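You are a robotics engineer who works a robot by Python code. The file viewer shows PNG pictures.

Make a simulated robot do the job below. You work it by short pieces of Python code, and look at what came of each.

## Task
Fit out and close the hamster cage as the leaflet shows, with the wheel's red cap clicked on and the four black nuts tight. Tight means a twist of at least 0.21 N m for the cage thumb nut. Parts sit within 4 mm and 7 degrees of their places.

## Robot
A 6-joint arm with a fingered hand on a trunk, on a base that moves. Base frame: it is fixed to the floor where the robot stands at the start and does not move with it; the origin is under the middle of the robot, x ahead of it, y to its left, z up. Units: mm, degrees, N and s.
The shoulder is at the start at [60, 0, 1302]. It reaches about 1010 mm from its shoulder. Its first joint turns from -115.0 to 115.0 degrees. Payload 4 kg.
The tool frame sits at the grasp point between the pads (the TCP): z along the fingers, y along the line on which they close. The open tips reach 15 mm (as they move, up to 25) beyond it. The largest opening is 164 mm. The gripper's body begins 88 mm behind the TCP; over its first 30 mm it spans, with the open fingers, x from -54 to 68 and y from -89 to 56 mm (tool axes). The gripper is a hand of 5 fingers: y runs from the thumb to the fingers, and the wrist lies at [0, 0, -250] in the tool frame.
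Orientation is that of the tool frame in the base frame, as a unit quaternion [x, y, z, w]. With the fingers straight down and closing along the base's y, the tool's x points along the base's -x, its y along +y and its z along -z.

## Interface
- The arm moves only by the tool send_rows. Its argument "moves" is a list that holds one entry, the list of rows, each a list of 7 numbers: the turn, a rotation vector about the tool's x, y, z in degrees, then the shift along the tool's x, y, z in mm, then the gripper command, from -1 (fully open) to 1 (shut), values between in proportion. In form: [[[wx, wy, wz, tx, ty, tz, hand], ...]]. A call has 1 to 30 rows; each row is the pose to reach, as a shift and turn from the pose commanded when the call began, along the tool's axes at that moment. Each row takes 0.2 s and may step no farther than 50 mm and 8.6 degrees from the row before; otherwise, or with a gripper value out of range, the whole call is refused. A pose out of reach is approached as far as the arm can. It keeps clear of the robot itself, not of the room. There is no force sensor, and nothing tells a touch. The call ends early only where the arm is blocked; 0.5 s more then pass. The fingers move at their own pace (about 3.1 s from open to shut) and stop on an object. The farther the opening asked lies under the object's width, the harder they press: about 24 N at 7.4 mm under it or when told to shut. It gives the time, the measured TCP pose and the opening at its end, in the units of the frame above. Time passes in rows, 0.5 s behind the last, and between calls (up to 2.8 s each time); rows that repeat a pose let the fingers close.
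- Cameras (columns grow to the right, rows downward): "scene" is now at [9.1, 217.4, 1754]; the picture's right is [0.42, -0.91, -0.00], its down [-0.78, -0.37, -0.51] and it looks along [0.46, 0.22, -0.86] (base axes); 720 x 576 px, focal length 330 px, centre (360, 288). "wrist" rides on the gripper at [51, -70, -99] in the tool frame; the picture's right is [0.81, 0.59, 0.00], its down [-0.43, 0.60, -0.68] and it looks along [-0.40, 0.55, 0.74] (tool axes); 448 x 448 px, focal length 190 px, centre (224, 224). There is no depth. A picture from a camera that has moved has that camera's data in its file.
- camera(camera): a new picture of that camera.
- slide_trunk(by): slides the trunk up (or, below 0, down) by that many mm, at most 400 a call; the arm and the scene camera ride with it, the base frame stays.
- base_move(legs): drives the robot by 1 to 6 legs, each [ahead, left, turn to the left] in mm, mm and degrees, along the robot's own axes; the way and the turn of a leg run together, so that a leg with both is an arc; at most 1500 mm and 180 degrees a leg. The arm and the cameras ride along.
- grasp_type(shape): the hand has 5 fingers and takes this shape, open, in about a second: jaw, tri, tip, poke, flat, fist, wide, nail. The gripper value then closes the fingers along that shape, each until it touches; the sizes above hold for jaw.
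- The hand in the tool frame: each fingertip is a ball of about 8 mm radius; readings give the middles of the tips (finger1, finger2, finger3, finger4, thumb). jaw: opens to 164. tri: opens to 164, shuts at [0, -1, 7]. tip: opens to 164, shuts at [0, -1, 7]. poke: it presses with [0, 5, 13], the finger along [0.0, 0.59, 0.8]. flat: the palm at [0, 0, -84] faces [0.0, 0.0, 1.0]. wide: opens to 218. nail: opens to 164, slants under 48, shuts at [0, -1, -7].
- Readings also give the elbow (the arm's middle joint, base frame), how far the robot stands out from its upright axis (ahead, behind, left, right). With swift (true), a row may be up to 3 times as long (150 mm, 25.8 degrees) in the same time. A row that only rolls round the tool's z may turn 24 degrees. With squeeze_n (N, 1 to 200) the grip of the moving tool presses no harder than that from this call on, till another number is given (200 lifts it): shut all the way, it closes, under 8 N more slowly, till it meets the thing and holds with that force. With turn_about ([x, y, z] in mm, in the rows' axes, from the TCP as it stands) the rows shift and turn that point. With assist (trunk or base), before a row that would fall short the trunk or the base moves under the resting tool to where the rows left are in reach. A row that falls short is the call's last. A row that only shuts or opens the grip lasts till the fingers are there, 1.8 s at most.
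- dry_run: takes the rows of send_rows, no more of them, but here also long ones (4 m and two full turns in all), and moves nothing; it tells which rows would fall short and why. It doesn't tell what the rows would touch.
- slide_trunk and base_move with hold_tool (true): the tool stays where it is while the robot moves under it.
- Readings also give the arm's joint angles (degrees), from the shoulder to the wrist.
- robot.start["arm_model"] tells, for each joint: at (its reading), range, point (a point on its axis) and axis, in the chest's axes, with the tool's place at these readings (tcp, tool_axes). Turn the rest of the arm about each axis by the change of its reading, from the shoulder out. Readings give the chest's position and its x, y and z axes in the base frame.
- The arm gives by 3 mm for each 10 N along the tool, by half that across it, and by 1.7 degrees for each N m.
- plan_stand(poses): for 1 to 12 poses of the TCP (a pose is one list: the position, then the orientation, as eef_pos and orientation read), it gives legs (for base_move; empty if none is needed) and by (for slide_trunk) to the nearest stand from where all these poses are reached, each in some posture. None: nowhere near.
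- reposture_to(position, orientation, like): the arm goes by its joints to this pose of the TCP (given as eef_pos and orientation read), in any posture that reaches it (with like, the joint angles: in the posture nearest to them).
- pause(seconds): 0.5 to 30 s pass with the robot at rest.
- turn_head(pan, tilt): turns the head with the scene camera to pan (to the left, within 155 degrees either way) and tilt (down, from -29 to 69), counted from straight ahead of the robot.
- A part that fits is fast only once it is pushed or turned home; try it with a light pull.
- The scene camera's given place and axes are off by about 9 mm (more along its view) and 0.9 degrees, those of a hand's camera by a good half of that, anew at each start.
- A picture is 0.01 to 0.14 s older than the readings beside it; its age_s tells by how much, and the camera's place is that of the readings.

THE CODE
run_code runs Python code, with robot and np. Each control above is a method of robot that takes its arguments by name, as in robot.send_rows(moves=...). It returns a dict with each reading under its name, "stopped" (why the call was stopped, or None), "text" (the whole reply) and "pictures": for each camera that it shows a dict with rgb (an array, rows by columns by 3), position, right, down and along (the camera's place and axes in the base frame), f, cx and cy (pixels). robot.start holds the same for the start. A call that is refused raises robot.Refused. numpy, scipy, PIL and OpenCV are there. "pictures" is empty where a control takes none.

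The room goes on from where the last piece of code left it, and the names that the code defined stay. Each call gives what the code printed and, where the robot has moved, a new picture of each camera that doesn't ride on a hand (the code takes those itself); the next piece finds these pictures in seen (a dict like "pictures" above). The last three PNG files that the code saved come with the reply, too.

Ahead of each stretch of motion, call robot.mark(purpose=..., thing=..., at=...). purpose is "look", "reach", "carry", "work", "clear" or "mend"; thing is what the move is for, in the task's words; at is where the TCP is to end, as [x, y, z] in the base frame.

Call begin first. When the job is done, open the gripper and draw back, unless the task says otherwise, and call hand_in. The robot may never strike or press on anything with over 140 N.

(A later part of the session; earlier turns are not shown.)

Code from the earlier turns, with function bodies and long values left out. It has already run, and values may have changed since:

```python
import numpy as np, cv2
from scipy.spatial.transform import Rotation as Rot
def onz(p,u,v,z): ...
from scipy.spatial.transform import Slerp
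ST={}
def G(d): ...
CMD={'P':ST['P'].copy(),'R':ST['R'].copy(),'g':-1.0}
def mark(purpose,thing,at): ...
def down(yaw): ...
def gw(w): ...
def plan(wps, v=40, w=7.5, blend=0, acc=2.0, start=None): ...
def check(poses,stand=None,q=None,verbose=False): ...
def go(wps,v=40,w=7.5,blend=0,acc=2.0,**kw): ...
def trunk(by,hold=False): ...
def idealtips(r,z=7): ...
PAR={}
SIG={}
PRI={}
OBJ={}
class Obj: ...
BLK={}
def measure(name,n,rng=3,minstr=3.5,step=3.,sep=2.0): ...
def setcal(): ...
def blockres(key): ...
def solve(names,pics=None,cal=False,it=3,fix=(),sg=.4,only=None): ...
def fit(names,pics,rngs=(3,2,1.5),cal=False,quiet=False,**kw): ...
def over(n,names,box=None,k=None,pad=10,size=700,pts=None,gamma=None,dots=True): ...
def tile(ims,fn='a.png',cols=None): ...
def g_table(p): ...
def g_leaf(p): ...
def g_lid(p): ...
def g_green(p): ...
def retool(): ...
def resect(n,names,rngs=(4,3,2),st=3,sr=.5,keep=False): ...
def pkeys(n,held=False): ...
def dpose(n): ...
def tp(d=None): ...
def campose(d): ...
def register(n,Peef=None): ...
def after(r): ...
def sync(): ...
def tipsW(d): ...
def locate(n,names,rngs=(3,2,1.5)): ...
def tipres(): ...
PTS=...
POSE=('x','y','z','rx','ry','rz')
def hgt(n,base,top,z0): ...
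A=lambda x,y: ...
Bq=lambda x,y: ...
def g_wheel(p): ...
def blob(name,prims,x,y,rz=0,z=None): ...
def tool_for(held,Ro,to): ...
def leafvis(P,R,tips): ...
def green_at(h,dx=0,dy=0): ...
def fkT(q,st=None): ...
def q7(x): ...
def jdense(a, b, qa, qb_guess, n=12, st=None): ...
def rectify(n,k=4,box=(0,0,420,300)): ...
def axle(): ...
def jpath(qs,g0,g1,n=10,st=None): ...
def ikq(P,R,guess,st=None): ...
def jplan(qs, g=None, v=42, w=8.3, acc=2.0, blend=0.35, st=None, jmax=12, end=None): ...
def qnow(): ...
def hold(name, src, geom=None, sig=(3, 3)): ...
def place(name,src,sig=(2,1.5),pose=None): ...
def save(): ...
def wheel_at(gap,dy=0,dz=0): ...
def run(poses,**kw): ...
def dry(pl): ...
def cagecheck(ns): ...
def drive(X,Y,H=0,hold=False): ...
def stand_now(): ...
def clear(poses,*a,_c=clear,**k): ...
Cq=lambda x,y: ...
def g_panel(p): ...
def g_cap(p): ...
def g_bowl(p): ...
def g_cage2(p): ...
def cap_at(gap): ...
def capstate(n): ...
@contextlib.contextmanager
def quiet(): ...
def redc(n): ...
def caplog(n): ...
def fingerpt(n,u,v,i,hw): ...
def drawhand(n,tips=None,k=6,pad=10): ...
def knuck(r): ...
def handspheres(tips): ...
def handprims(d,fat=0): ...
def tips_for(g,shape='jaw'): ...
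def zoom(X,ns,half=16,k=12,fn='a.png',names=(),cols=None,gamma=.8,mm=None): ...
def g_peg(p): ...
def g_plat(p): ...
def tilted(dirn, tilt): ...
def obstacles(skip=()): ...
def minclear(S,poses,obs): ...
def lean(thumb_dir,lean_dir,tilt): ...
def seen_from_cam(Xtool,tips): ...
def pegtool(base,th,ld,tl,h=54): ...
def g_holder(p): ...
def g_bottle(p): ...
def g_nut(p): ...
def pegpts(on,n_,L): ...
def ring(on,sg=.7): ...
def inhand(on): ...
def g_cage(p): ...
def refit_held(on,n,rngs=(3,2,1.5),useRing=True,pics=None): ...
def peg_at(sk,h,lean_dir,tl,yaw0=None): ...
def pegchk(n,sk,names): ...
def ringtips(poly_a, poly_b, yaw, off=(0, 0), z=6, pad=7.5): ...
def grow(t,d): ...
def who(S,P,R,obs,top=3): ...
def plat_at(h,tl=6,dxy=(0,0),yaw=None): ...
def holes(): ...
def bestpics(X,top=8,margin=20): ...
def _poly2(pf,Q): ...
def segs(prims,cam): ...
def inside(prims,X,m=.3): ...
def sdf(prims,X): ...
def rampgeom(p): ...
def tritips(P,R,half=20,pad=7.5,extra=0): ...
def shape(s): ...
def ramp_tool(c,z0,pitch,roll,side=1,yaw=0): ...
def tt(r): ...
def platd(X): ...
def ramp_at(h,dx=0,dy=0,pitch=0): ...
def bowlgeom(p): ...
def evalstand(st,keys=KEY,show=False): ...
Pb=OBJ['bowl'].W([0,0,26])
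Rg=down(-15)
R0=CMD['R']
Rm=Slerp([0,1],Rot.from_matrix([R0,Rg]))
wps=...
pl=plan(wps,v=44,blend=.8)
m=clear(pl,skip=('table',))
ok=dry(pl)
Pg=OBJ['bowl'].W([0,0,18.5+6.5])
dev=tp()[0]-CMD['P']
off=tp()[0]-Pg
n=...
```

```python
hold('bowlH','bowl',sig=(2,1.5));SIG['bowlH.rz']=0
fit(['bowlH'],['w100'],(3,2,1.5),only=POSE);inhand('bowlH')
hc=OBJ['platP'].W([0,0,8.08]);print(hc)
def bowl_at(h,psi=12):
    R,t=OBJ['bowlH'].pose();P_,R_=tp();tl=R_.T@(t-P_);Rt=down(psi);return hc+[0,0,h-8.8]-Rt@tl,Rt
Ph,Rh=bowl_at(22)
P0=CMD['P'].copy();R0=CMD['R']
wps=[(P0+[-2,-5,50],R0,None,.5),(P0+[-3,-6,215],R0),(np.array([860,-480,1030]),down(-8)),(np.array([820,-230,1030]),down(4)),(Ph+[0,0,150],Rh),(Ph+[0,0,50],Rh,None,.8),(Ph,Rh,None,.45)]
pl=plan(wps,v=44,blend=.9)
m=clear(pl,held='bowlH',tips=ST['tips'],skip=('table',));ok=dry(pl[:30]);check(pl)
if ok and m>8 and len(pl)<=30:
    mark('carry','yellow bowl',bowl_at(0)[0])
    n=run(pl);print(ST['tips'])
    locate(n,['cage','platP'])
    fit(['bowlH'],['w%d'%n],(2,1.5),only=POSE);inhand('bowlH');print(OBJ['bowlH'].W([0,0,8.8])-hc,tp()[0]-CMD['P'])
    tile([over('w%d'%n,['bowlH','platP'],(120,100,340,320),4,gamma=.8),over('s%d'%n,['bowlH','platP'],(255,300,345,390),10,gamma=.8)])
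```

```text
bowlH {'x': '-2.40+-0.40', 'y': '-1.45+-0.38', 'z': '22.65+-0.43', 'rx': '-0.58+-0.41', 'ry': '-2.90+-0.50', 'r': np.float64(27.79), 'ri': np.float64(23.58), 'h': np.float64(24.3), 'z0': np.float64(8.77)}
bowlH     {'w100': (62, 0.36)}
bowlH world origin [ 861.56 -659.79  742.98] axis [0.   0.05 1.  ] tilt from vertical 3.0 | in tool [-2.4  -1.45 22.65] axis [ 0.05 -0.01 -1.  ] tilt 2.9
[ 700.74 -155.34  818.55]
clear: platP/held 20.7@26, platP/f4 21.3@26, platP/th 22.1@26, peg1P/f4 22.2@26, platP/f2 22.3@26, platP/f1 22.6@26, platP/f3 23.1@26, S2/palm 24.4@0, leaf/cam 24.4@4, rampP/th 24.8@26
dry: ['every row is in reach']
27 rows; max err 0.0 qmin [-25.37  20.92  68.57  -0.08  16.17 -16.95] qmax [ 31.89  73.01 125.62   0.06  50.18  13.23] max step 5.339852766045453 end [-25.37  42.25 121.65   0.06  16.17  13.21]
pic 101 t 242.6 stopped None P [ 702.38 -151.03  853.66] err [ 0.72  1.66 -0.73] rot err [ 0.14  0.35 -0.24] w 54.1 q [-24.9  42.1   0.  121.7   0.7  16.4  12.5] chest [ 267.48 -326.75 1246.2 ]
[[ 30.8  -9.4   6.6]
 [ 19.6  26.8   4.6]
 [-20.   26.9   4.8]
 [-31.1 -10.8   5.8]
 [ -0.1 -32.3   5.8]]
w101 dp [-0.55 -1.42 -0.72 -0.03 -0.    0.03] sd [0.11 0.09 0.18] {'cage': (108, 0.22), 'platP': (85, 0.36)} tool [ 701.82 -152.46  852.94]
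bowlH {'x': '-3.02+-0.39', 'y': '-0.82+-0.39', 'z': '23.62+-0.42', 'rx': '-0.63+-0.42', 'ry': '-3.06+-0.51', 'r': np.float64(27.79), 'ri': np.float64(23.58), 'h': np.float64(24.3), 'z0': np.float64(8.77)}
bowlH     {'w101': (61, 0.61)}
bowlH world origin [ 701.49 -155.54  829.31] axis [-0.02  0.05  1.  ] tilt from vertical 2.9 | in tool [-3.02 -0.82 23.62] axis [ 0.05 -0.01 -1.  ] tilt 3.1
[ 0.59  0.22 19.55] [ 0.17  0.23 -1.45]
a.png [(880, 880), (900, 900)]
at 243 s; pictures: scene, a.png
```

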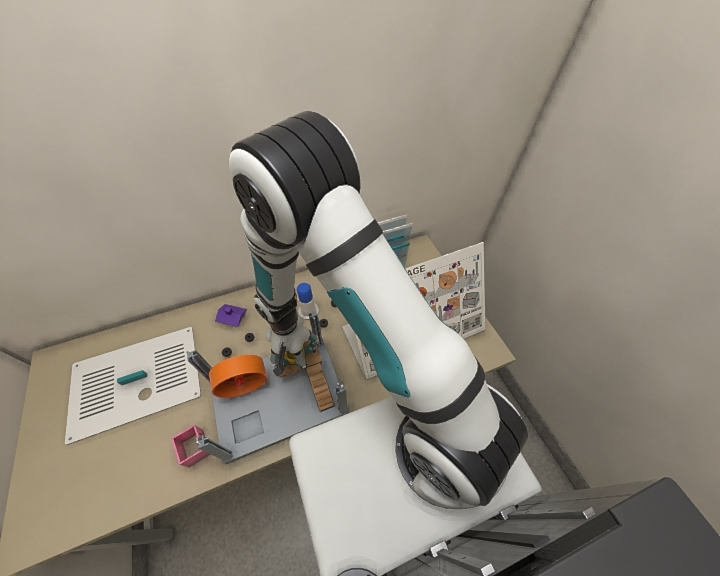

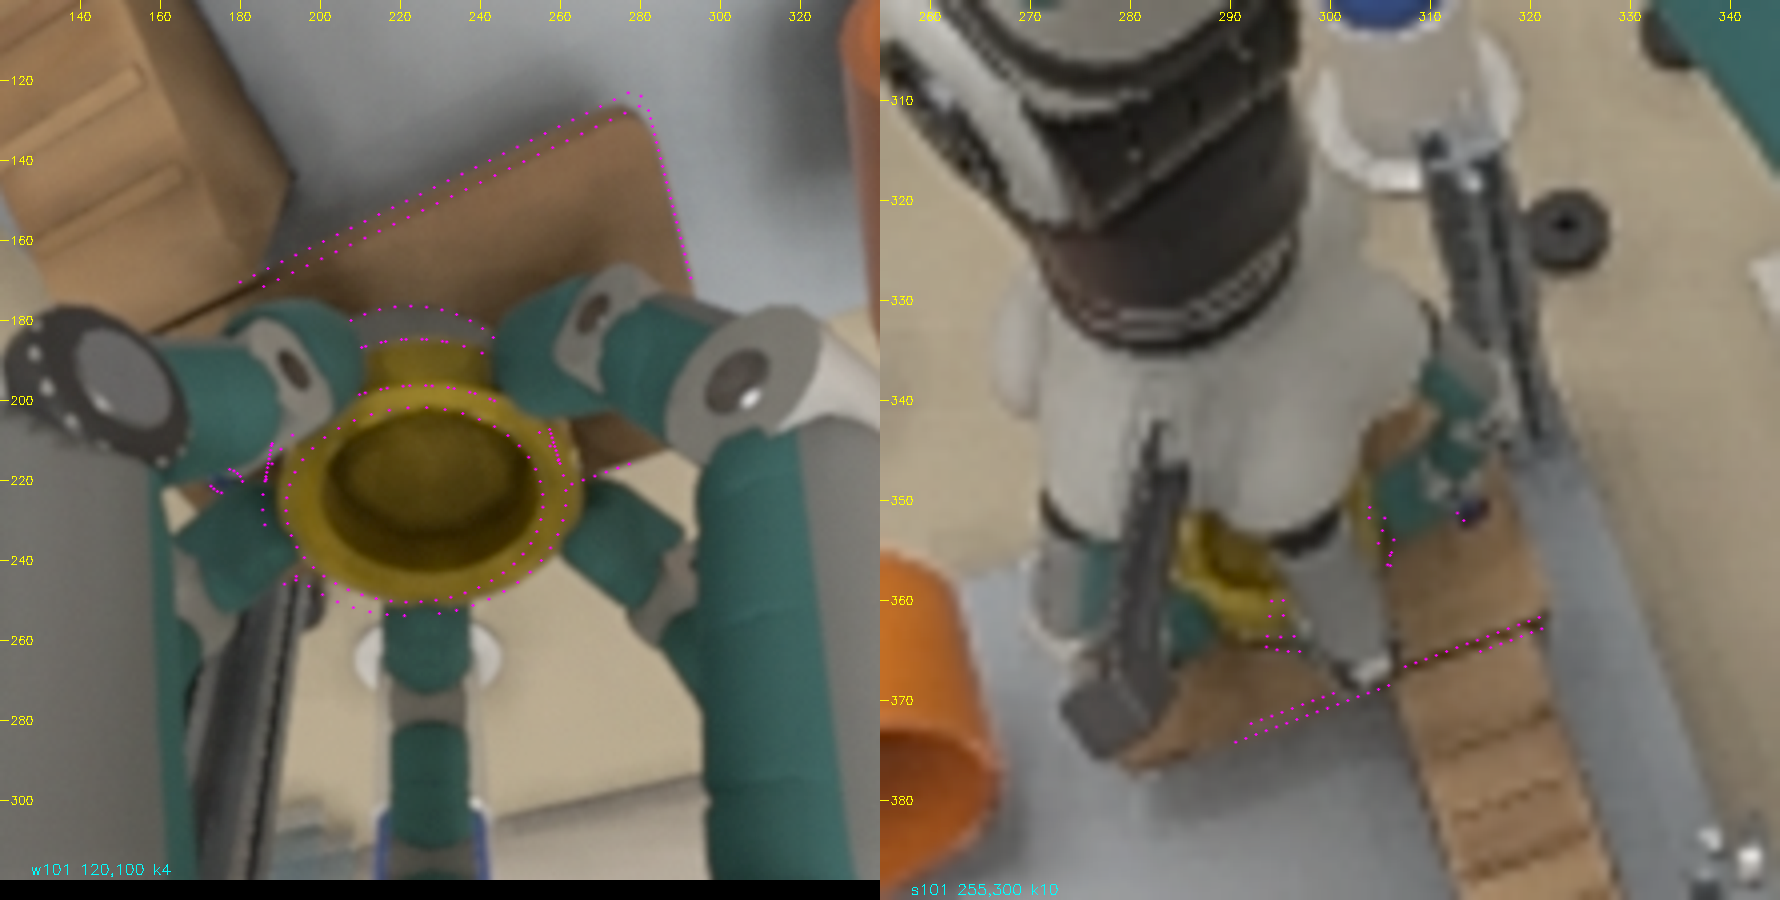

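```python
for k,v in dict(x=0,y=0,z=25,rx=0,ry=0).items(): PAR['bowlH.'+k]=PRI['bowlH.'+k]=v
for k in [k for k in BLK if k[0]=='bowlH']: del BLK[k]
refit_held('bowlH',101,(1.5,1.5,1))
print(OBJ['bowlH'].W([0,0,8.8])-hc)
tile([over('w101',['bowlH','platP'],(170,160,290,270),8,gamma=.8)])
```

```text
bowlH {'x': '0.98+-0.25', 'y': '-0.39+-0.30', 'z': '24.30+-0.29', 'rx': '0.90+-0.35', 'ry': '0.07+-0.39', 'r': np.float64(27.79), 'ri': np.float64(23.58), 'h': np.float64(24.3), 'z0': np.float64(8.77)}
bowlH     {'w101': (65, 0.25)}
bowlH world origin [ 701.1  -151.53  828.64] axis [ 0.02 -0.    1.  ] tilt from vertical 1.1 | in tool [ 0.98 -0.39 24.3 ] axis [-0.    0.01 -1.  ] tilt 0.8
[ 0.53  3.8  18.89]
a.png [(960, 880)]
at 243 s; pictures: a.png
```

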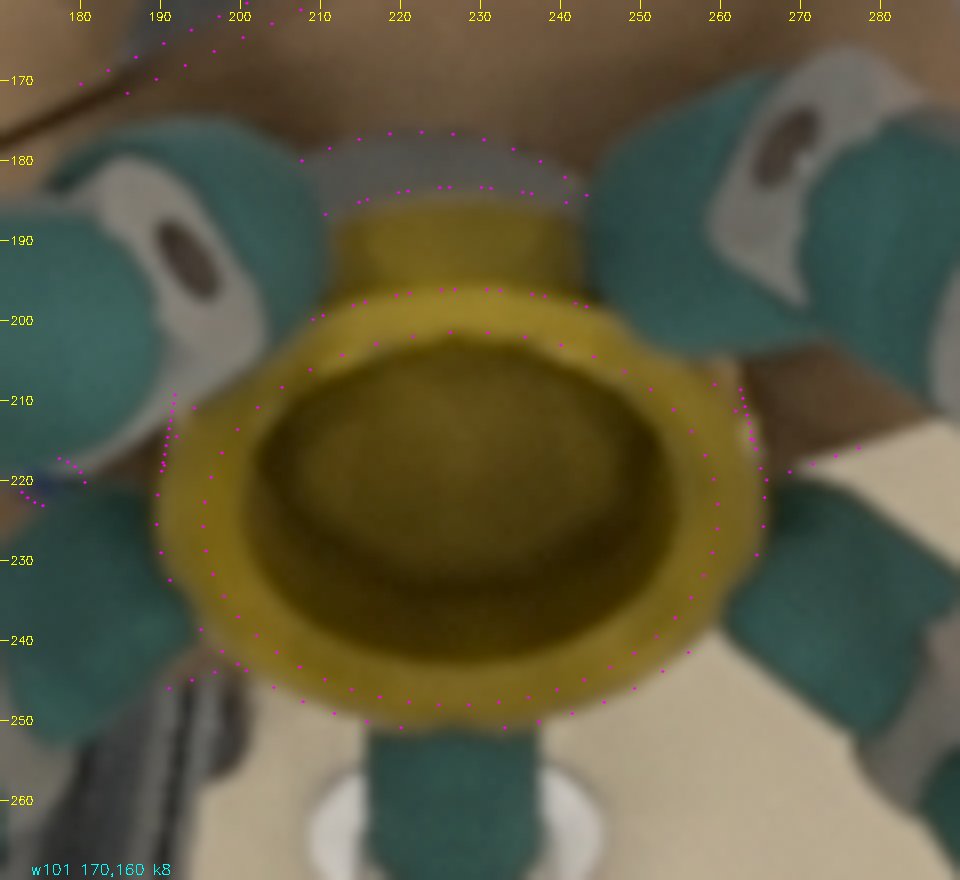

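```python
PAR['bowlH.x']=0.4;PAR['bowlH.y']=-0.2
P,R=bowl_at(11);dev=tp()[0]-CMD['P']
n=go([(P+[-.2,-.6,1.2],R,None)],v=6)
locate(n,['cage','platP']);off=OBJ['bowlH'].W([0,0,8.8])-hc;print(off,tp()[0]-CMD['P'])
if np.abs(off[:2]).max()<1.5:
    n=go([(CMD['P']+[-off[0]*.6,-off[1]*.6,-off[2]-1.5],R,None)],v=5)
    locate(n,['cage']);off=OBJ['bowlH'].W([0,0,8.8])-hc;print(off,tp()[0]-CMD['P'],ST['tips'].ravel())
tile([over('w%d'%n,['bowlH','platP'],(120,100,340,320),4,gamma=.8),over('s%d'%n,['bowlH','platP'],(255,300,345,390),10,gamma=.8)])
```

```text
pic 102 t 243.5 stopped None P [ 700.67 -155.91  845.18] err [-0.15  0.38 -1.08] rot err [ 0.18  0.31 -0.19] w 54.4 q [-24.6  43.3   0.  121.7   0.7  15.2  12.1] chest [ 267.48 -326.75 1246.3 ]
w102 dp [-0.7  -0.43 -0.39 -0.01  0.   -0.01] sd [0.1  0.09 0.15] {'cage': (103, 0.3), 'platP': (73, 0.22)} tool [ 699.97 -156.34  844.79]
[-1.02 -0.6  10.74] [-0.85 -0.05 -1.46]
pic 103 t 244.9 stopped None P [ 700.99 -153.66  834.99] err [-0.44  2.28  0.98] rot err [ 0.11  0.4  -0.19] w 54.9 q [-24.7  45.2   0.  120.6   0.8  14.4  12.1] chest [ 267.   -326.87 1246.4 ]
w103 dp [ 0.06 -1.23 -0.8   0.01 -0.03 -0.01] sd [0.16 0.13 0.36] {'cage': (92, 0.34)} tool [ 701.05 -154.89  834.19]
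[0.05 0.85 0.14] [-0.38  1.05  0.17] [ 31.4 -10.9   6.5  19.6  26.8   4.6 -20.   26.9   4.8 -31.2 -10.    5.6  -0.1 -32.3   5.8]
a.png [(880, 880), (900, 900)]
at 245 s; pictures: scene, a.png
```

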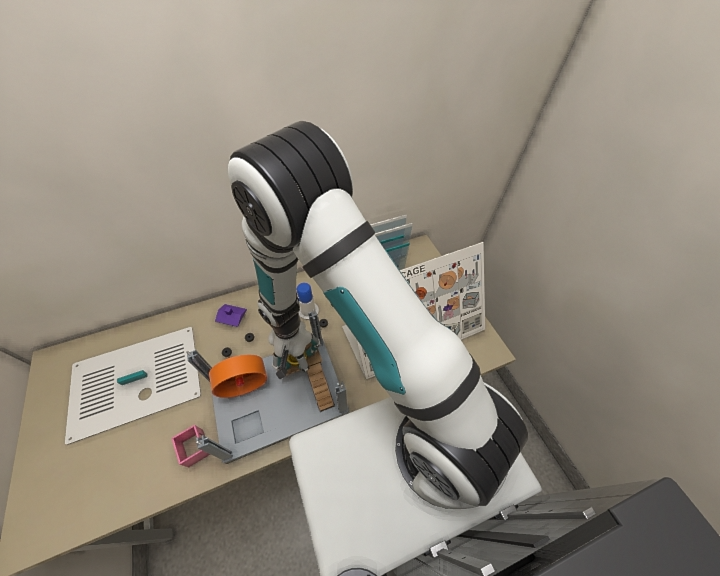

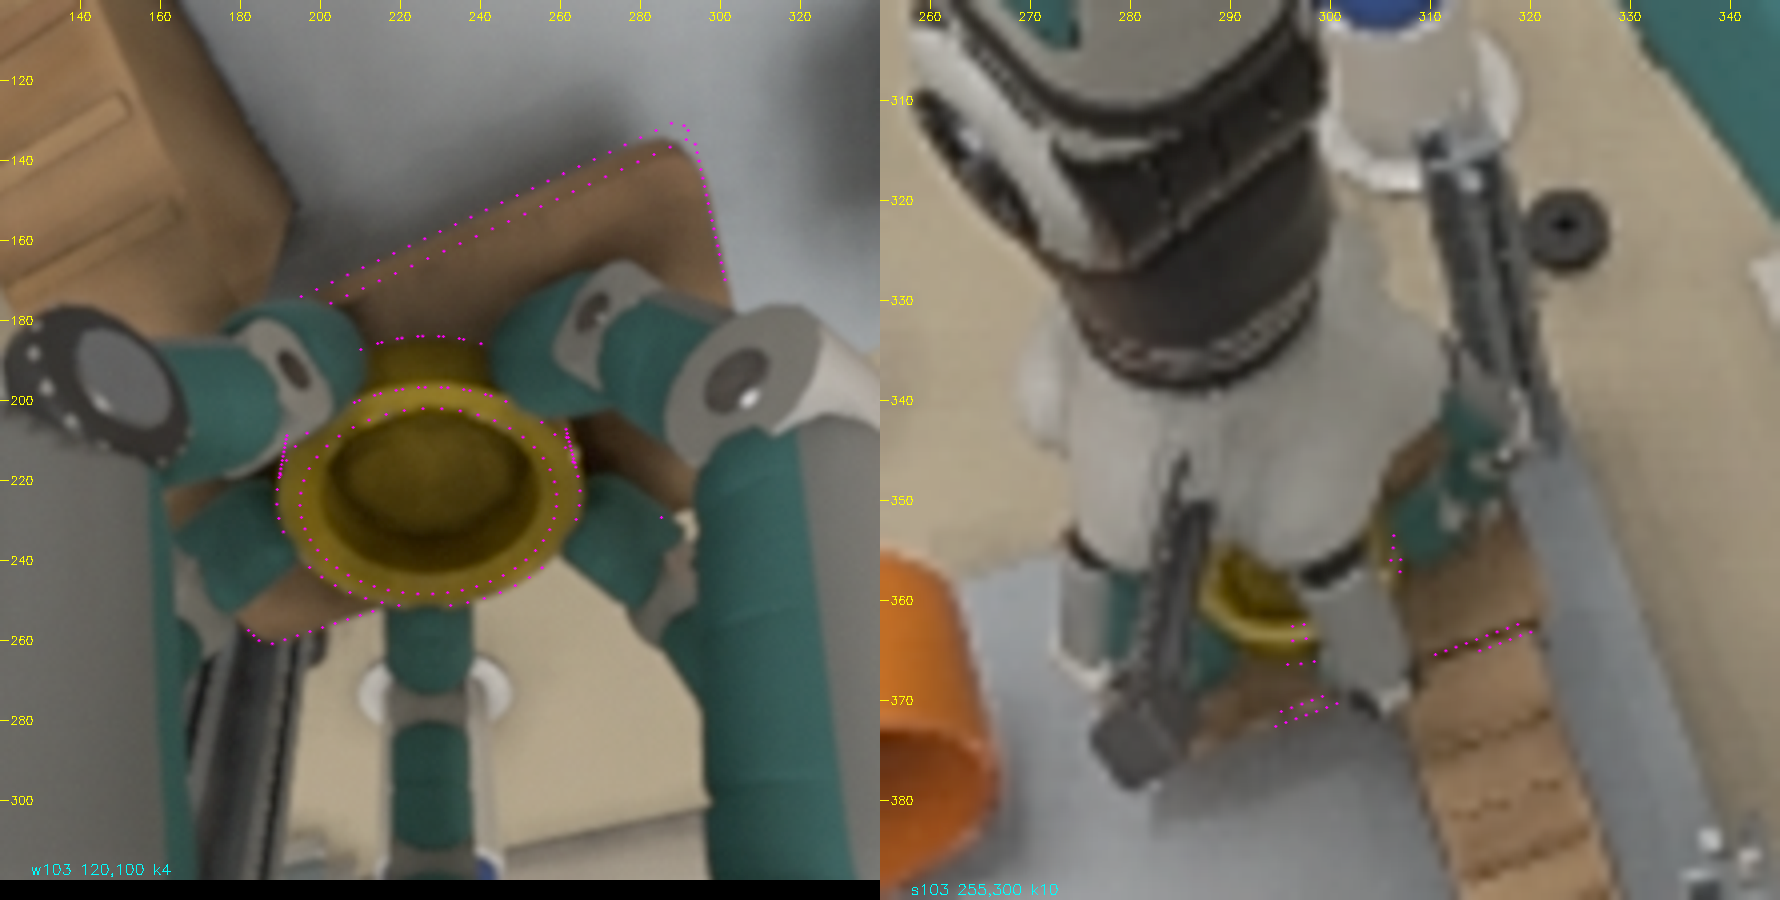

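```python
Xh=np.array([591,156,765.])
bp=[b for b in bestpics(Xh,200) if b[1][0]=='w'];print([(b[0],b[1],b[3]) for b in bp[:40]])
zoom(Xh,['s103','s94','s20','s0','w88','w86','w17','w18'],half=40,k=6,mm=65,cols=4)
```

```text
[(1.25, 'w26', [596.0, -96.0, 816.0]), (1.22, 'w25', [592.0, -96.0, 816.0]), (1.15, 'w53', [577.0, -95.0, 813.0]), (1.15, 'w46', [578.0, -96.0, 814.0]), (1.14, 'w52', [576.0, -95.0, 813.0]), (1.14, 'w51', [575.0, -95.0, 813.0]), (1.14, 'w45', [576.0, -96.0, 813.0]), (1.13, 'w50', [573.0, -95.0, 813.0]), (1.13, 'w44', [573.0, -94.0, 812.0]), (1.12, 'w54', [571.0, -96.0, 812.0]), (1.12, 'w49', [571.0, -95.0, 812.0]), (1.11, 'w57', [570.0, -96.0, 811.0]), (1.11, 'w56', [570.0, -96.0, 811.0]), (1.11, 'w55', [571.0, -96.0, 812.0]), (1.11, 'w47', [569.0, -96.0, 812.0]), (1.09, 'w48', [565.0, -96.0, 813.0]), (1.09, 'w43', [565.0, -95.0, 812.0]), (1.08, 'w24', [562.0, -94.0, 814.0]), (1.06, 'w42', [559.0, -96.0, 811.0]), (1.02, 'w16', [543.0, -97.0, 828.0]), (1.01, 'w23', [546.0, -96.0, 818.0]), (0.96, 'w58', [542.0, -110.0, 818.0]), (0.96, 'w41', [540.0, -108.0, 821.0]), (0.94, 'w27', [537.0, -110.0, 822.0]), (0.58, 'w85', [642.0, -264.0, 921.0]), (0.57, 'w84', [642.0, -264.0, 927.0]), (0.57, 'w77', [659.0, -216.0, 886.0]), (0.56, 'w83', [641.0, -263.0, 943.0]), (0.56, 'w76', [661.0, -219.0, 898.0]), (0.54, 'w90', [655.0, 564.0, 896.0]), (0.54, 'w89', [656.0, 565.0, 895.0]), (0.54, 'w75', [663.0, -219.0, 914.0]), (0.5, 'w78', [660.0, -230.0, 946.0]), (0.49, 'w87', [598.0, -198.0, 1097.0]), (0.49, 'w86', [598.0, -197.0, 1097.0]), (0.48, 'w88', [650.0, 570.0, 944.0]), (0.35, 'w38', [612.0, -444.0, 1186.0]), (0.34, 'w1', [186.0, -449.0, 1015.0]), (0.29, 'w0', [186.0, -449.0, 1164.0])]
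a.png [(459, 459), (472, 472), (456, 464), (451, 451), (434, 434), (448, 455), (358, 358), (243, 243)]
at 245 s; pictures: a.png
```

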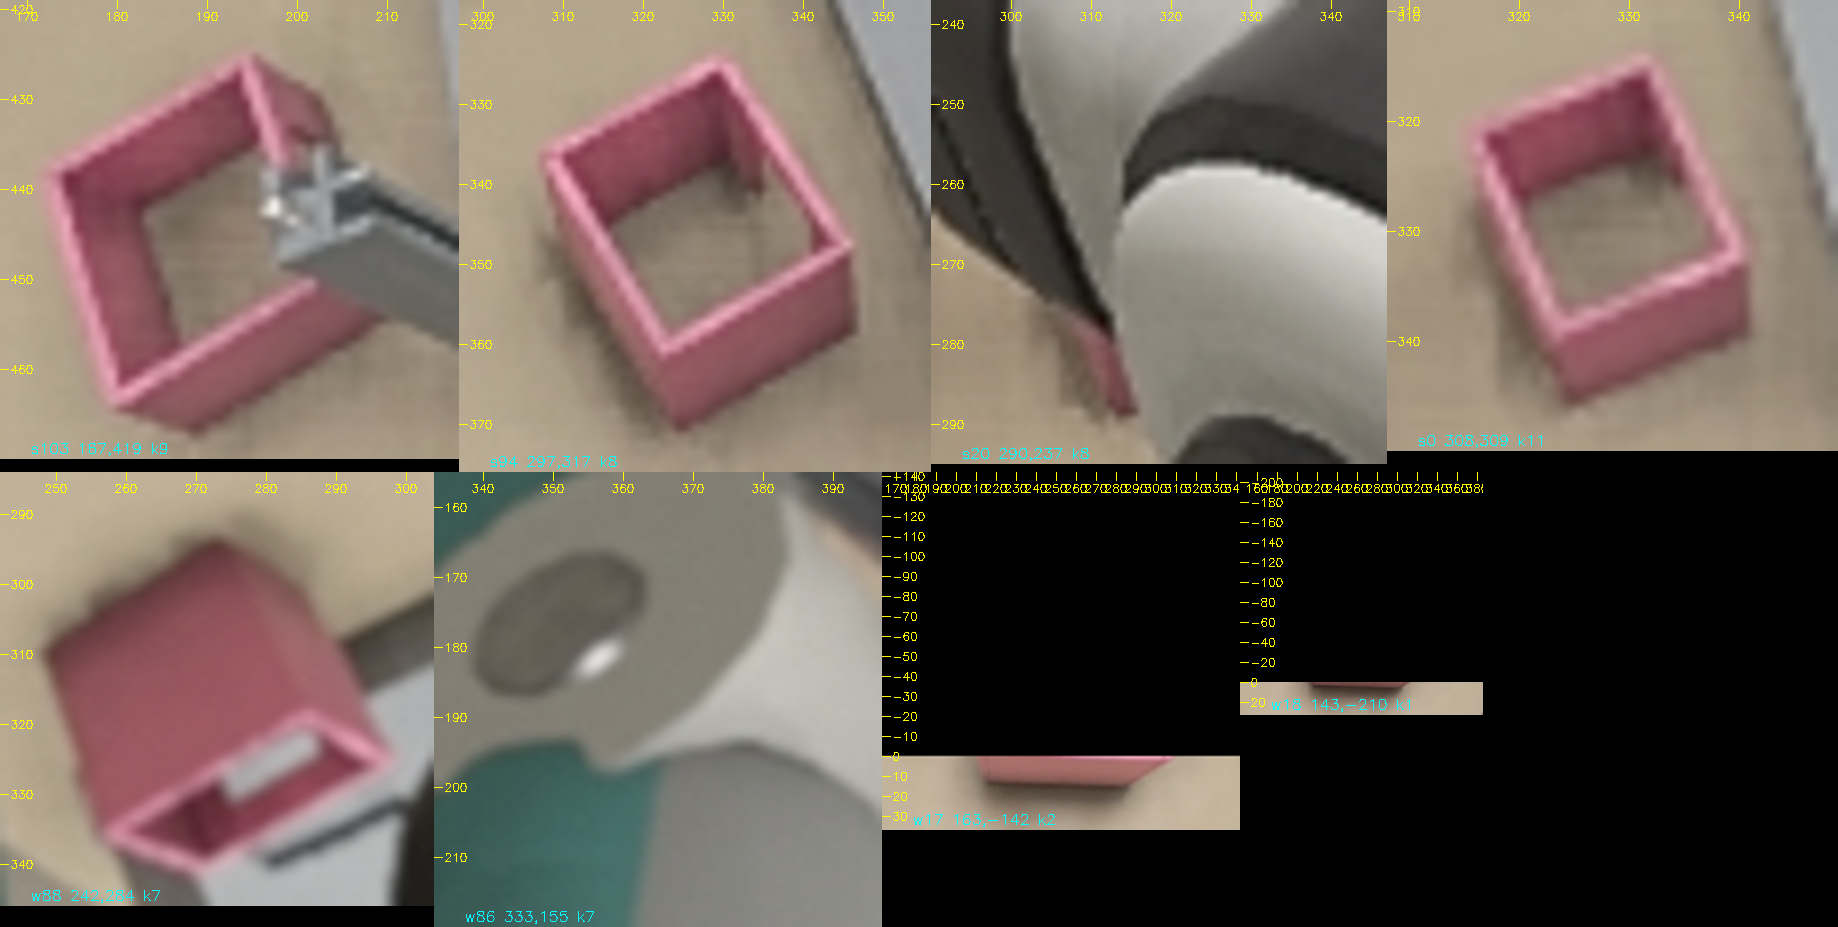

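```python
def housegeom(p): return [('box',(-p.a,-p.b,0),(p.a,p.b,p.h)),('rect',-p.a+p.t,-p.b+p.t,p.a-p.t,p.b-p.t,p.h)]
OBJ['houseB'].pics=[-2,-1]
Obj('house',housegeom,dict(x=(591,5),y=(156,5),z='table.z',rz=(10,4),a=(33.5,3),b=(29,3),h=(52,5),t=(4.5,1)),pics=[0,999])
for n_,L in (('s94',[((1,1,1),307,336),((1,-1,1),330,323.7),((-1,-1,1),346.3,347.3),((-1,1,1),322.7,361.3),((-1,1,0),324.7,370.7),((-1,-1,0),346.7,358.3)]),('w88',[((1,1,0),271.5,294),((-1,1,0),248.3,309.5),((-1,1,1),256.3,335.7),((1,1,1),285.7,318),((1,-1,1),298.3,325.3),((-1,-1,1),270.7,341.3)]),('s103',[((1,1,1),172,438),((1,-1,1),194.5,424.7),((-1,1,1),179.3,464.7),((-1,1,0),188.7,467.3)])):
    for (a,b,c),u,v in L: PTS.append(('house',lambda p,a=a,b=b,c=c:np.array([a*p.a,b*p.b,c*p.h]),n_,u,v,.8))
sd=solve(['house'],fix=('table.z',));OBJ['house'].show(sd)
fit(['house'],['s94','s103','s0','w88','w89','s86'],(1.5,1.5),fix=('table.z',))
zoom(Xh,['s103','s94','w88'],half=40,k=7,mm=65,names=['house'],fn='b.png')
ims=[]
for k in ('s97','s94','s85','w97','w70','w69','w38'):
    ims.append(rectify(k,k=4,box=(165,120,335,215)))
tile(ims,'a.png',cols=3)
```

```text
house {'x': '586.94+-0.47', 'y': '155.56+-0.55', 'z': np.float64(740.1), 'rz': '11.95+-0.64', 'a': '33.98+-0.47', 'b': '28.55+-0.51', 'h': '55.48+-0.66', 't': '4.50+-1.00'}
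house {'x': '587.04+-0.15', 'y': '155.64+-0.16', 'z': np.float64(740.1), 'rz': '11.57+-0.30', 'a': '34.78+-0.15', 'b': '28.57+-0.16', 'h': '55.10+-0.43', 't': '3.83+-0.32'}
house     {'s94': (89, 0.09), 's103': (67, 0.23), 's0': (56, 0.25), 'w88': (47, 0.36), 'w89': (11, 0.23), 's86': (90, 0.11)}
b.png [(510, 510), (531, 531), (558, 558)]
a.png [(680, 380), (680, 380), (680, 380), (680, 380), (680, 380), (680, 380), (680, 380)]
at 245 s; pictures: b.png
```

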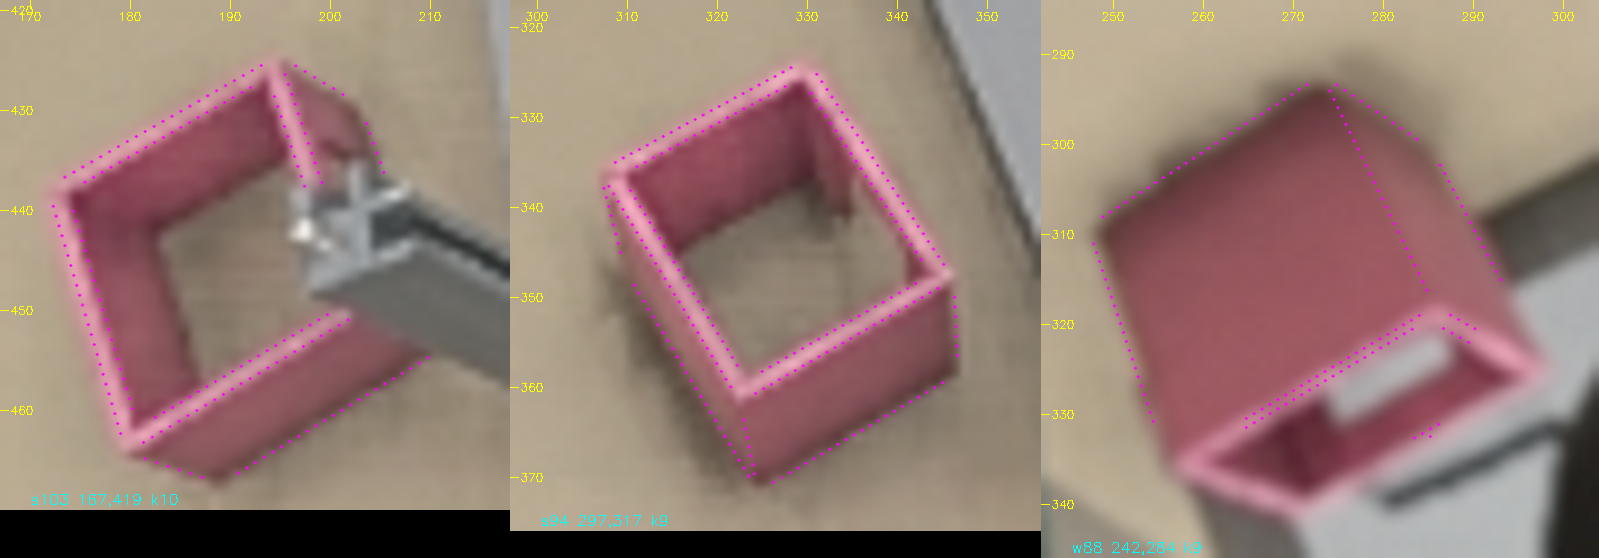

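View /workdir/runs/start0/a.png

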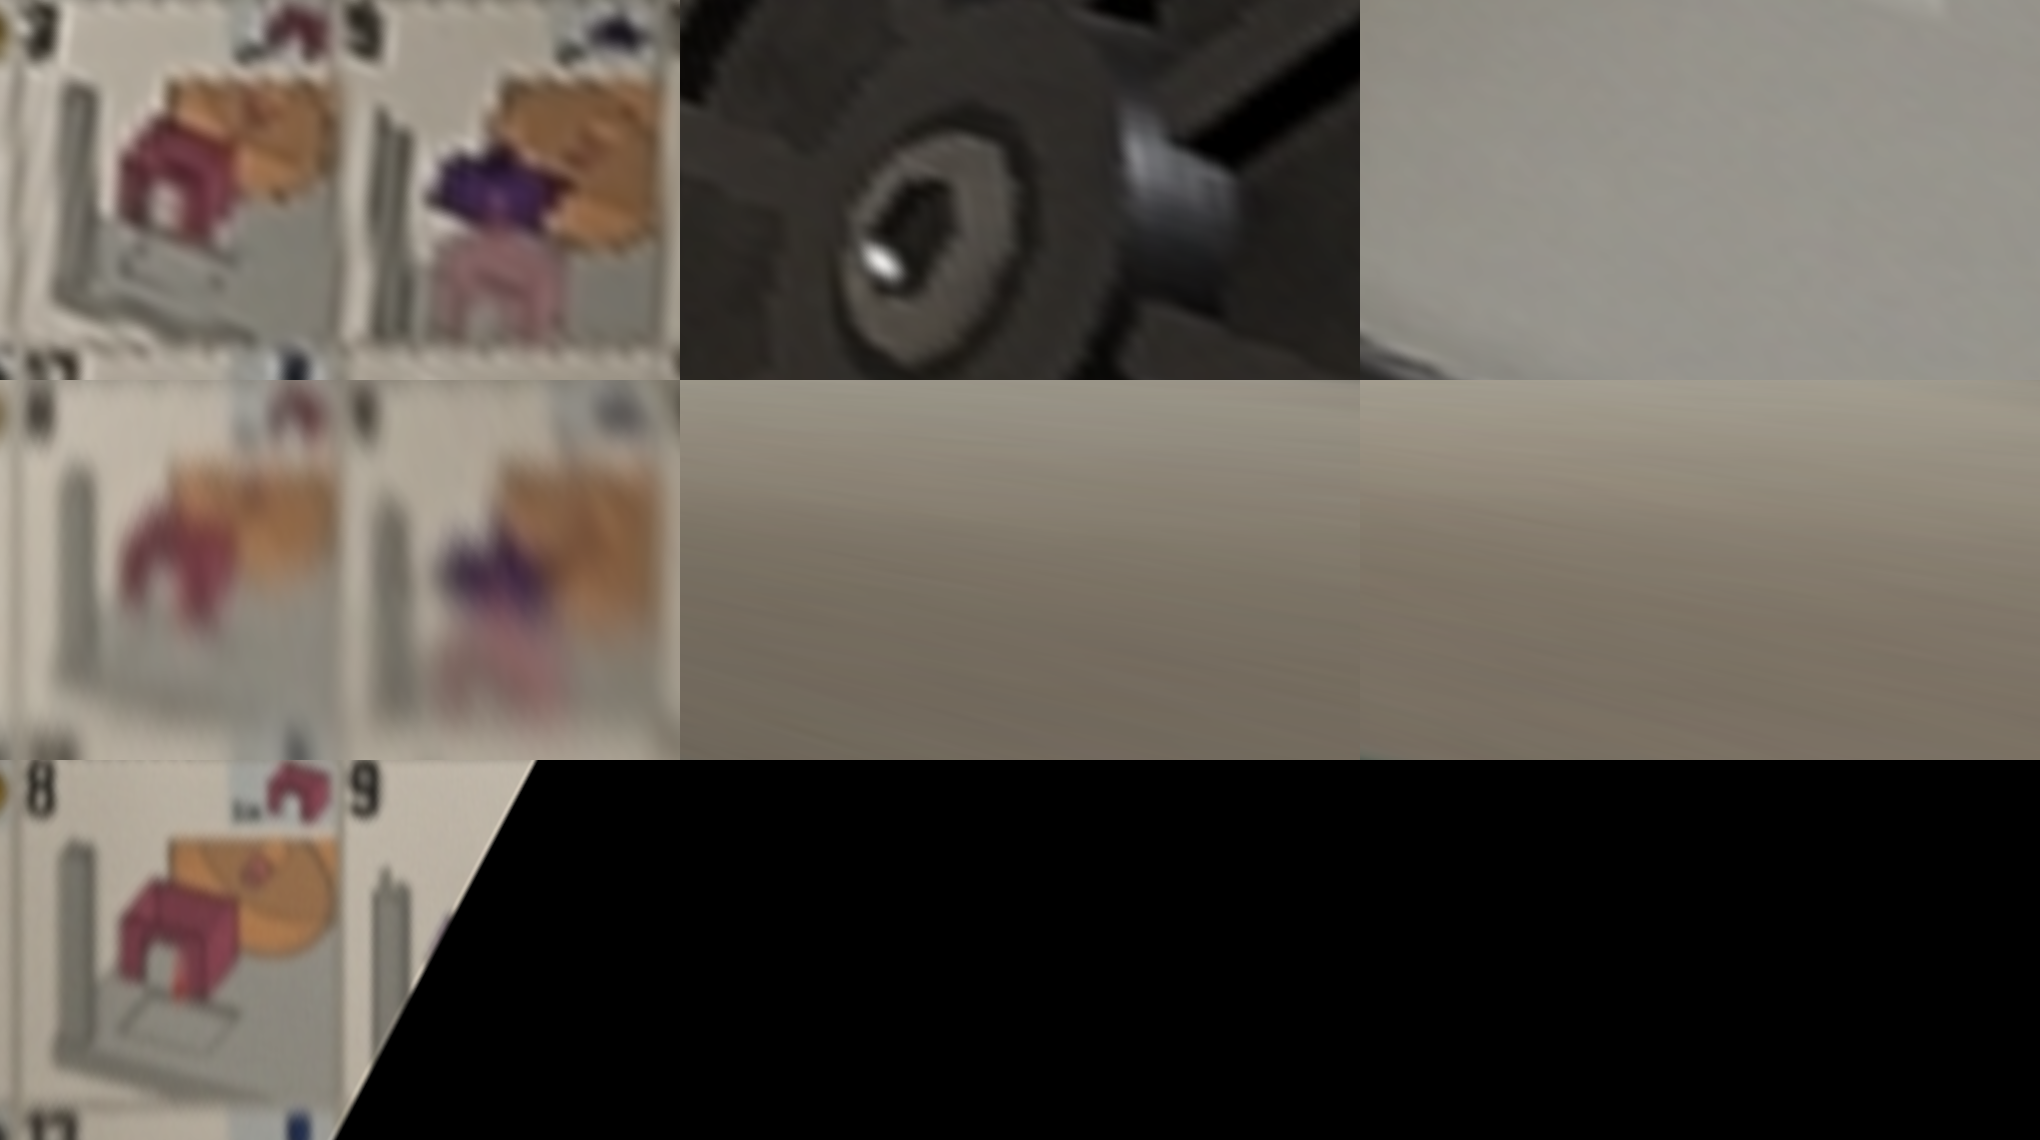

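```python
Rh_,th_=OBJ['house'].pose();hz=PAR['house.rz']
psi=hz-90+108;Rg=down(psi);Pg=OBJ['house'].W([0,3.2,46+6.5])
place('bowlP','bowlH',pose=(np.eye(3),hc+[0,0,-8.8]));OBJ['bowlH'].pics=[100,103];SIG['bowlP.rz']=0
P1=CMD['P']+[0,0,1];R1=CMD['R']
pl=[(P1,R1,gw(57)),(P1,R1,gw(65)),(P1+[0,0,2],R1,gw(68))]
pl+=plan([(P1+[0,0,30],R1,gw(68),.6),(P1+[-8,8,150],R1,gw(72)),(np.array([650,0,1020]),down(20),gw(85)),(Pg+[8,8,205],Rg,gw(100)),(Pg+[2,3,90],Rg,gw(100)),(Pg+[0,0,42],Rg,gw(100),.6)],v=44,start=pl[-1],blend=.8)
m=clear(pl[2:],skip=('table','bowlP','platP'));ok=dry(pl);check(pl)
print(who(handspheres(idealtips(58)),Pg,Rg,obstacles(skip=('table',)),4))
if ok and m>6:
    mark('clear','yellow bowl',pl[8][0])
    r=None
    mark('reach','pink house',Pg)
    n=run(pl)
    locate('s%d'%n,['cage'])
    fit(['house'],['s94','s103','s0','w88','w89','s86','w%d'%n],(3,2,1.5),fix=('table.z',),pp=['w%d'%n]);print(tp()[0]-CMD['P'])
    tile([over('w%d'%n,['house','cage'],(110,80,350,320),4,gamma=.8),over('s%d'%n,['bowlP','platP'],(265,330,335,400),12,gamma=.8)])
```

```text
clear: peg1P/f4 2.5@0, rampP/th 5.3@0, peg2P/f1 15.2@0, cage/palm 18.1@0, cage/k3 22.6@1, cage/f3 23.6@1, peg2P/f2 24.8@0
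dry: ['every row is in reach']
21 rows; max err 0.0 qmin [-61.89  21.35  93.85   0.04  14.    12.46] qmax [-24.62  55.75 126.6    0.11  44.22  32.13] max step 6.809936724686722 end [-61.89  55.75  93.85   0.11  30.45  32.13]
[(('house', 2), 13.8), (('house', 4), 13.8), (('house', 0), 14.6), (('house', 1), 14.6)]
at 245 s; pictures: scene
```

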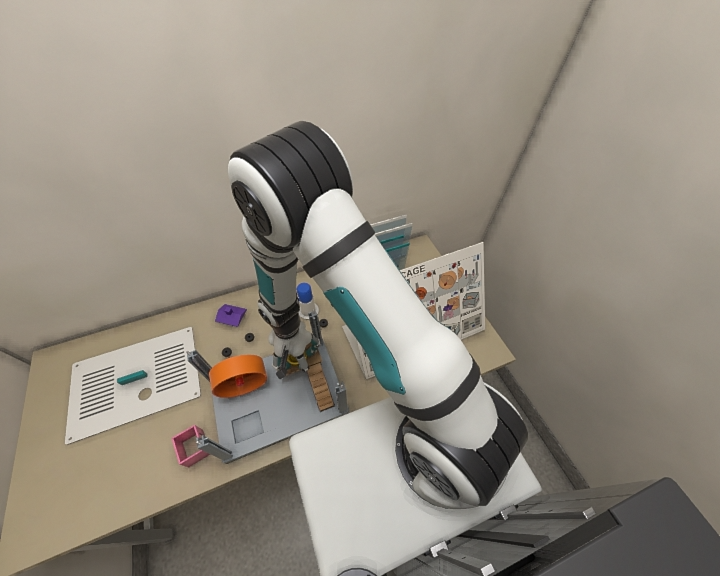

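```python
pl=[(P1,R1,gw(57)),(P1,R1,gw(65)),(P1+[0,0,2],R1,gw(67))]
pl+=plan([(P1+[0,0,30],R1,gw(68),.6),(P1+[-8,8,135],R1,gw(72))],v=44,start=pl[-1],blend=.6)
mark('clear','yellow bowl',pl[-1][0])
n=run(pl);nb=n
pl=plan([(np.array([660,-40,1015]),down(20),gw(85)),(Pg+[8,8,205],Rg,gw(100)),(Pg+[2,3,90],Rg,gw(100)),(Pg+[0,0,42],Rg,gw(100),.6)],v=44,blend=.8)
m=clear(pl,skip=('table',));ok=dry(pl)
locate(nb,['cage']);fit(['bowlP'],['w%d'%nb],(2,1.5),only=POSE);print(OBJ['bowlP'].W([0,0,8.8])-hc)
if ok and m>10:
    mark('reach','pink house',Pg)
    n=run(pl)
    fit(['house'],['s94','s103','s0','w88','w89','s86','w%d'%n],(3,2,1.5),fix=('table.z',),pp=['w%d'%n]);print(tp()[0]-CMD['P'])
    tile([over('w%d'%n,['house','cage'],(110,80,350,320),4,gamma=.8),over('w%d'%nb,['bowlP','platP'],(160,60,300,200),6,gamma=.8)])
```

```text
pic 104 t 247.8 stopped None P [ 694.42 -145.59  970.76] err [0.99 2.34 0.75] rot err [ 0.03  0.12 -0.08] w 71.2 q [-26.2  23.5   0.  127.    0.2  29.6  14.2] chest [ 267.   -326.87 1246.2 ]
clear: all > 25
dry: ['every row is in reach']
w104 dp [-1.27 -1.09 -0.15  0.03 -0.    0.06] sd [0.15 0.17 0.23] {'cage': (222, 0.33)} tool [ 693.15 -146.68  970.62]
bowlP {'x': '700.71+-0.57', 'y': '-154.68+-0.39', 'z': '810.95+-0.87', 'rx': '-0.50+-0.89', 'ry': '-0.24+-0.83', 'r': np.float64(27.79), 'ri': np.float64(23.58), 'h': np.float64(24.3), 'z0': np.float64(8.77)}
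bowlP     {'w104': (55, 0.16)}
[-0.07  0.74  1.2 ]
pic 105 t 251.3 stopped None P [585.93 161.16 836.52] err [-0.47  2.38  1.92] rot err [ 0.08  0.1  -0.02] w 98.5 q [-61.7  55.4   0.   93.9   0.2  30.6  32. ] chest [ 266.17 -324.4  1247.1 ]
house {'x': '587.00+-0.14', 'y': '155.65+-0.14', 'z': np.float64(740.1), 'rz': '11.60+-0.15', 'a': '34.80+-0.10', 'b': '28.80+-0.10', 'h': '55.37+-0.33', 't': '3.73+-0.10'}
house     {'s94': (89, 0.08), 's103': (68, 0.21), 's0': (58, 0.24), 'w88': (49, 0.44), 'w89': (11, 0.19), 's86': (90, 0.08), 'w105': (195, 0.14)}
[0.23 1.7  1.48]
a.png [(960, 960), (840, 840)]
at 251 s; pictures: scene, a.png
```

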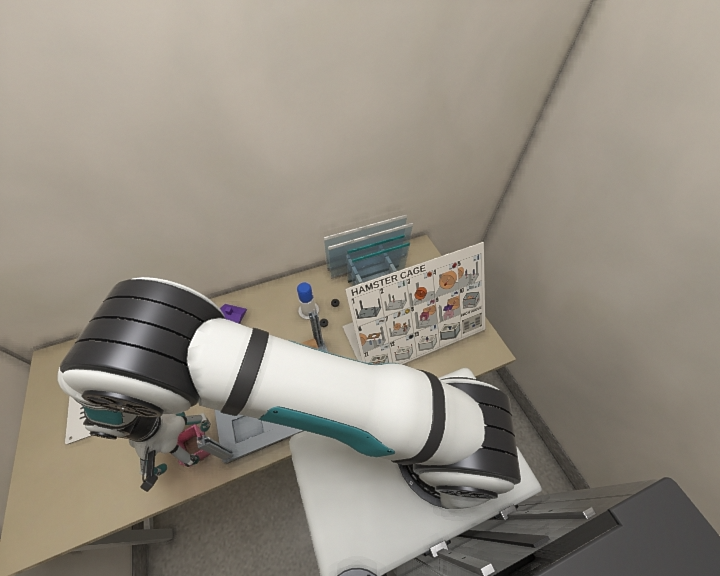

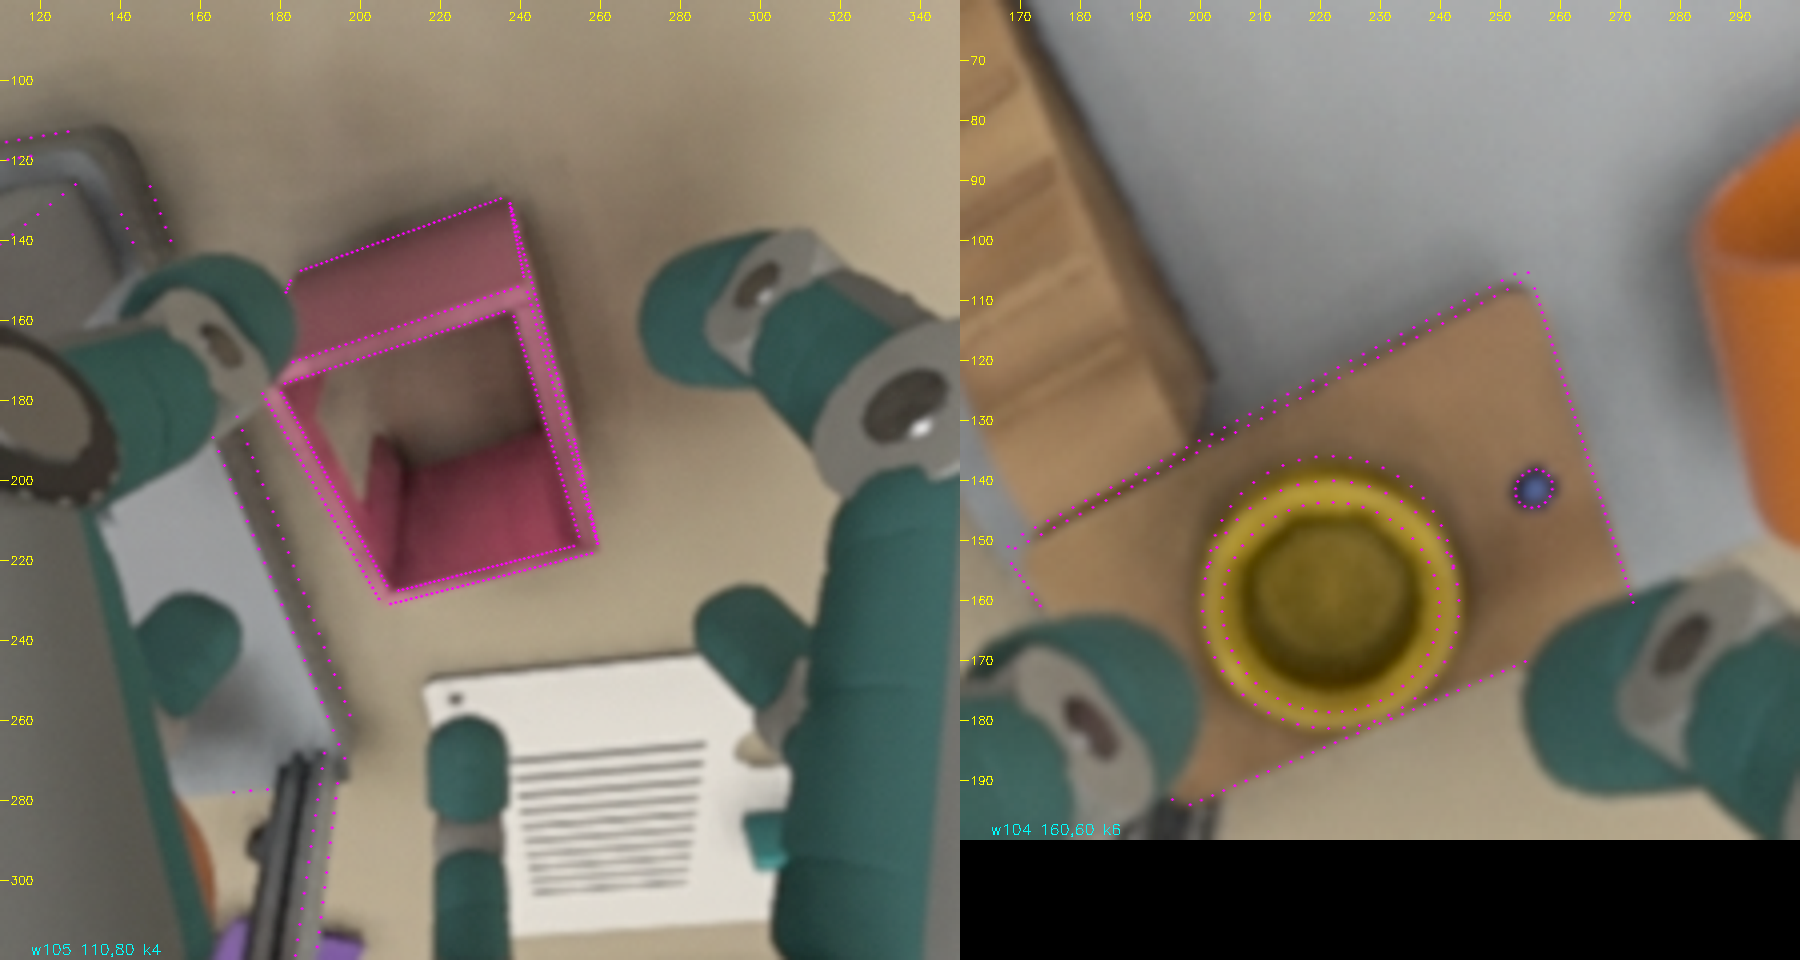

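```python
def onplane(n,u,v,on,axis,val):
    R,t=OBJ[on].pose(n);a=(onz(n,u,v,700)-t)@R;c=(campose(G(n))[0]-t)@R;s=(val-c[axis])/(a[axis]-c[axis]);return c+s*(a-c)
for u,v in ((200.7,205),(203.5,189),(190,186),(191,174)): print(onplane('w105',u,v,'house',1,-28.8+3.7))
Pg=OBJ['house'].W([0,3.2,47.5+6.5]);dev=tp()[0]-CMD['P']
n=go([(Pg-dev*[.7,.7,.7],Rg,gw(92))],v=14)
locate(n,['house']);off=tp()[0]-Pg;print('off',off)
if np.abs(off).max()<2.6:
    n=run([(CMD['P'],CMD['R'],gw(w_)) for w_ in (84,77,71,66,62,58,56)],squeeze_n=14)
    print(ST['tips'])
tile([over('w%d'%n,['house'],(130,120,330,320),5,gamma=.8)])
```

```text
[ 10.21 -25.1   41.91]
[ 11.46 -25.1    9.62]
[-14.24 -25.1   43.72]
[-17.17 -25.1   25.73]
pic 106 t 252.7 stopped None P [586.32 159.6  792.99] err [ 0.13  2.   -0.07] rot err [ 0.07  0.2  -0.03] w 92.3 q [-61.7  60.9   0.   91.2   0.2  27.8  31.9] chest [ 266.09 -324.33 1247.1 ]
w106 dp [-0.38 -1.24  0.14 -0.01 -0.01  0.  ] sd [0.14 0.07 0.17] {'house': (234, 0.22)} tool [585.95 158.36 793.14]
off [-0.41 -0.43 -0.96]
pic 107 t 255.2 stopped None P [586.47 159.63 793.05] err [ 0.28  2.03 -0.01] rot err [ 0.1   0.19 -0.03] w 69.1 q [-61.7  60.9   0.   91.2   0.3  27.7  31.9] chest [ 266.15 -324.26 1247.  ]
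[[ 35.9 -11.4   4.9]
 [ 22.5  30.6   5.2]
 [-24.8  33.7   5.5]
 [-36.3 -12.2   4.8]
 [  0.  -42.6   6.3]]
a.png [(1000, 1000)]
at 255 s; pictures: scene, a.png
```

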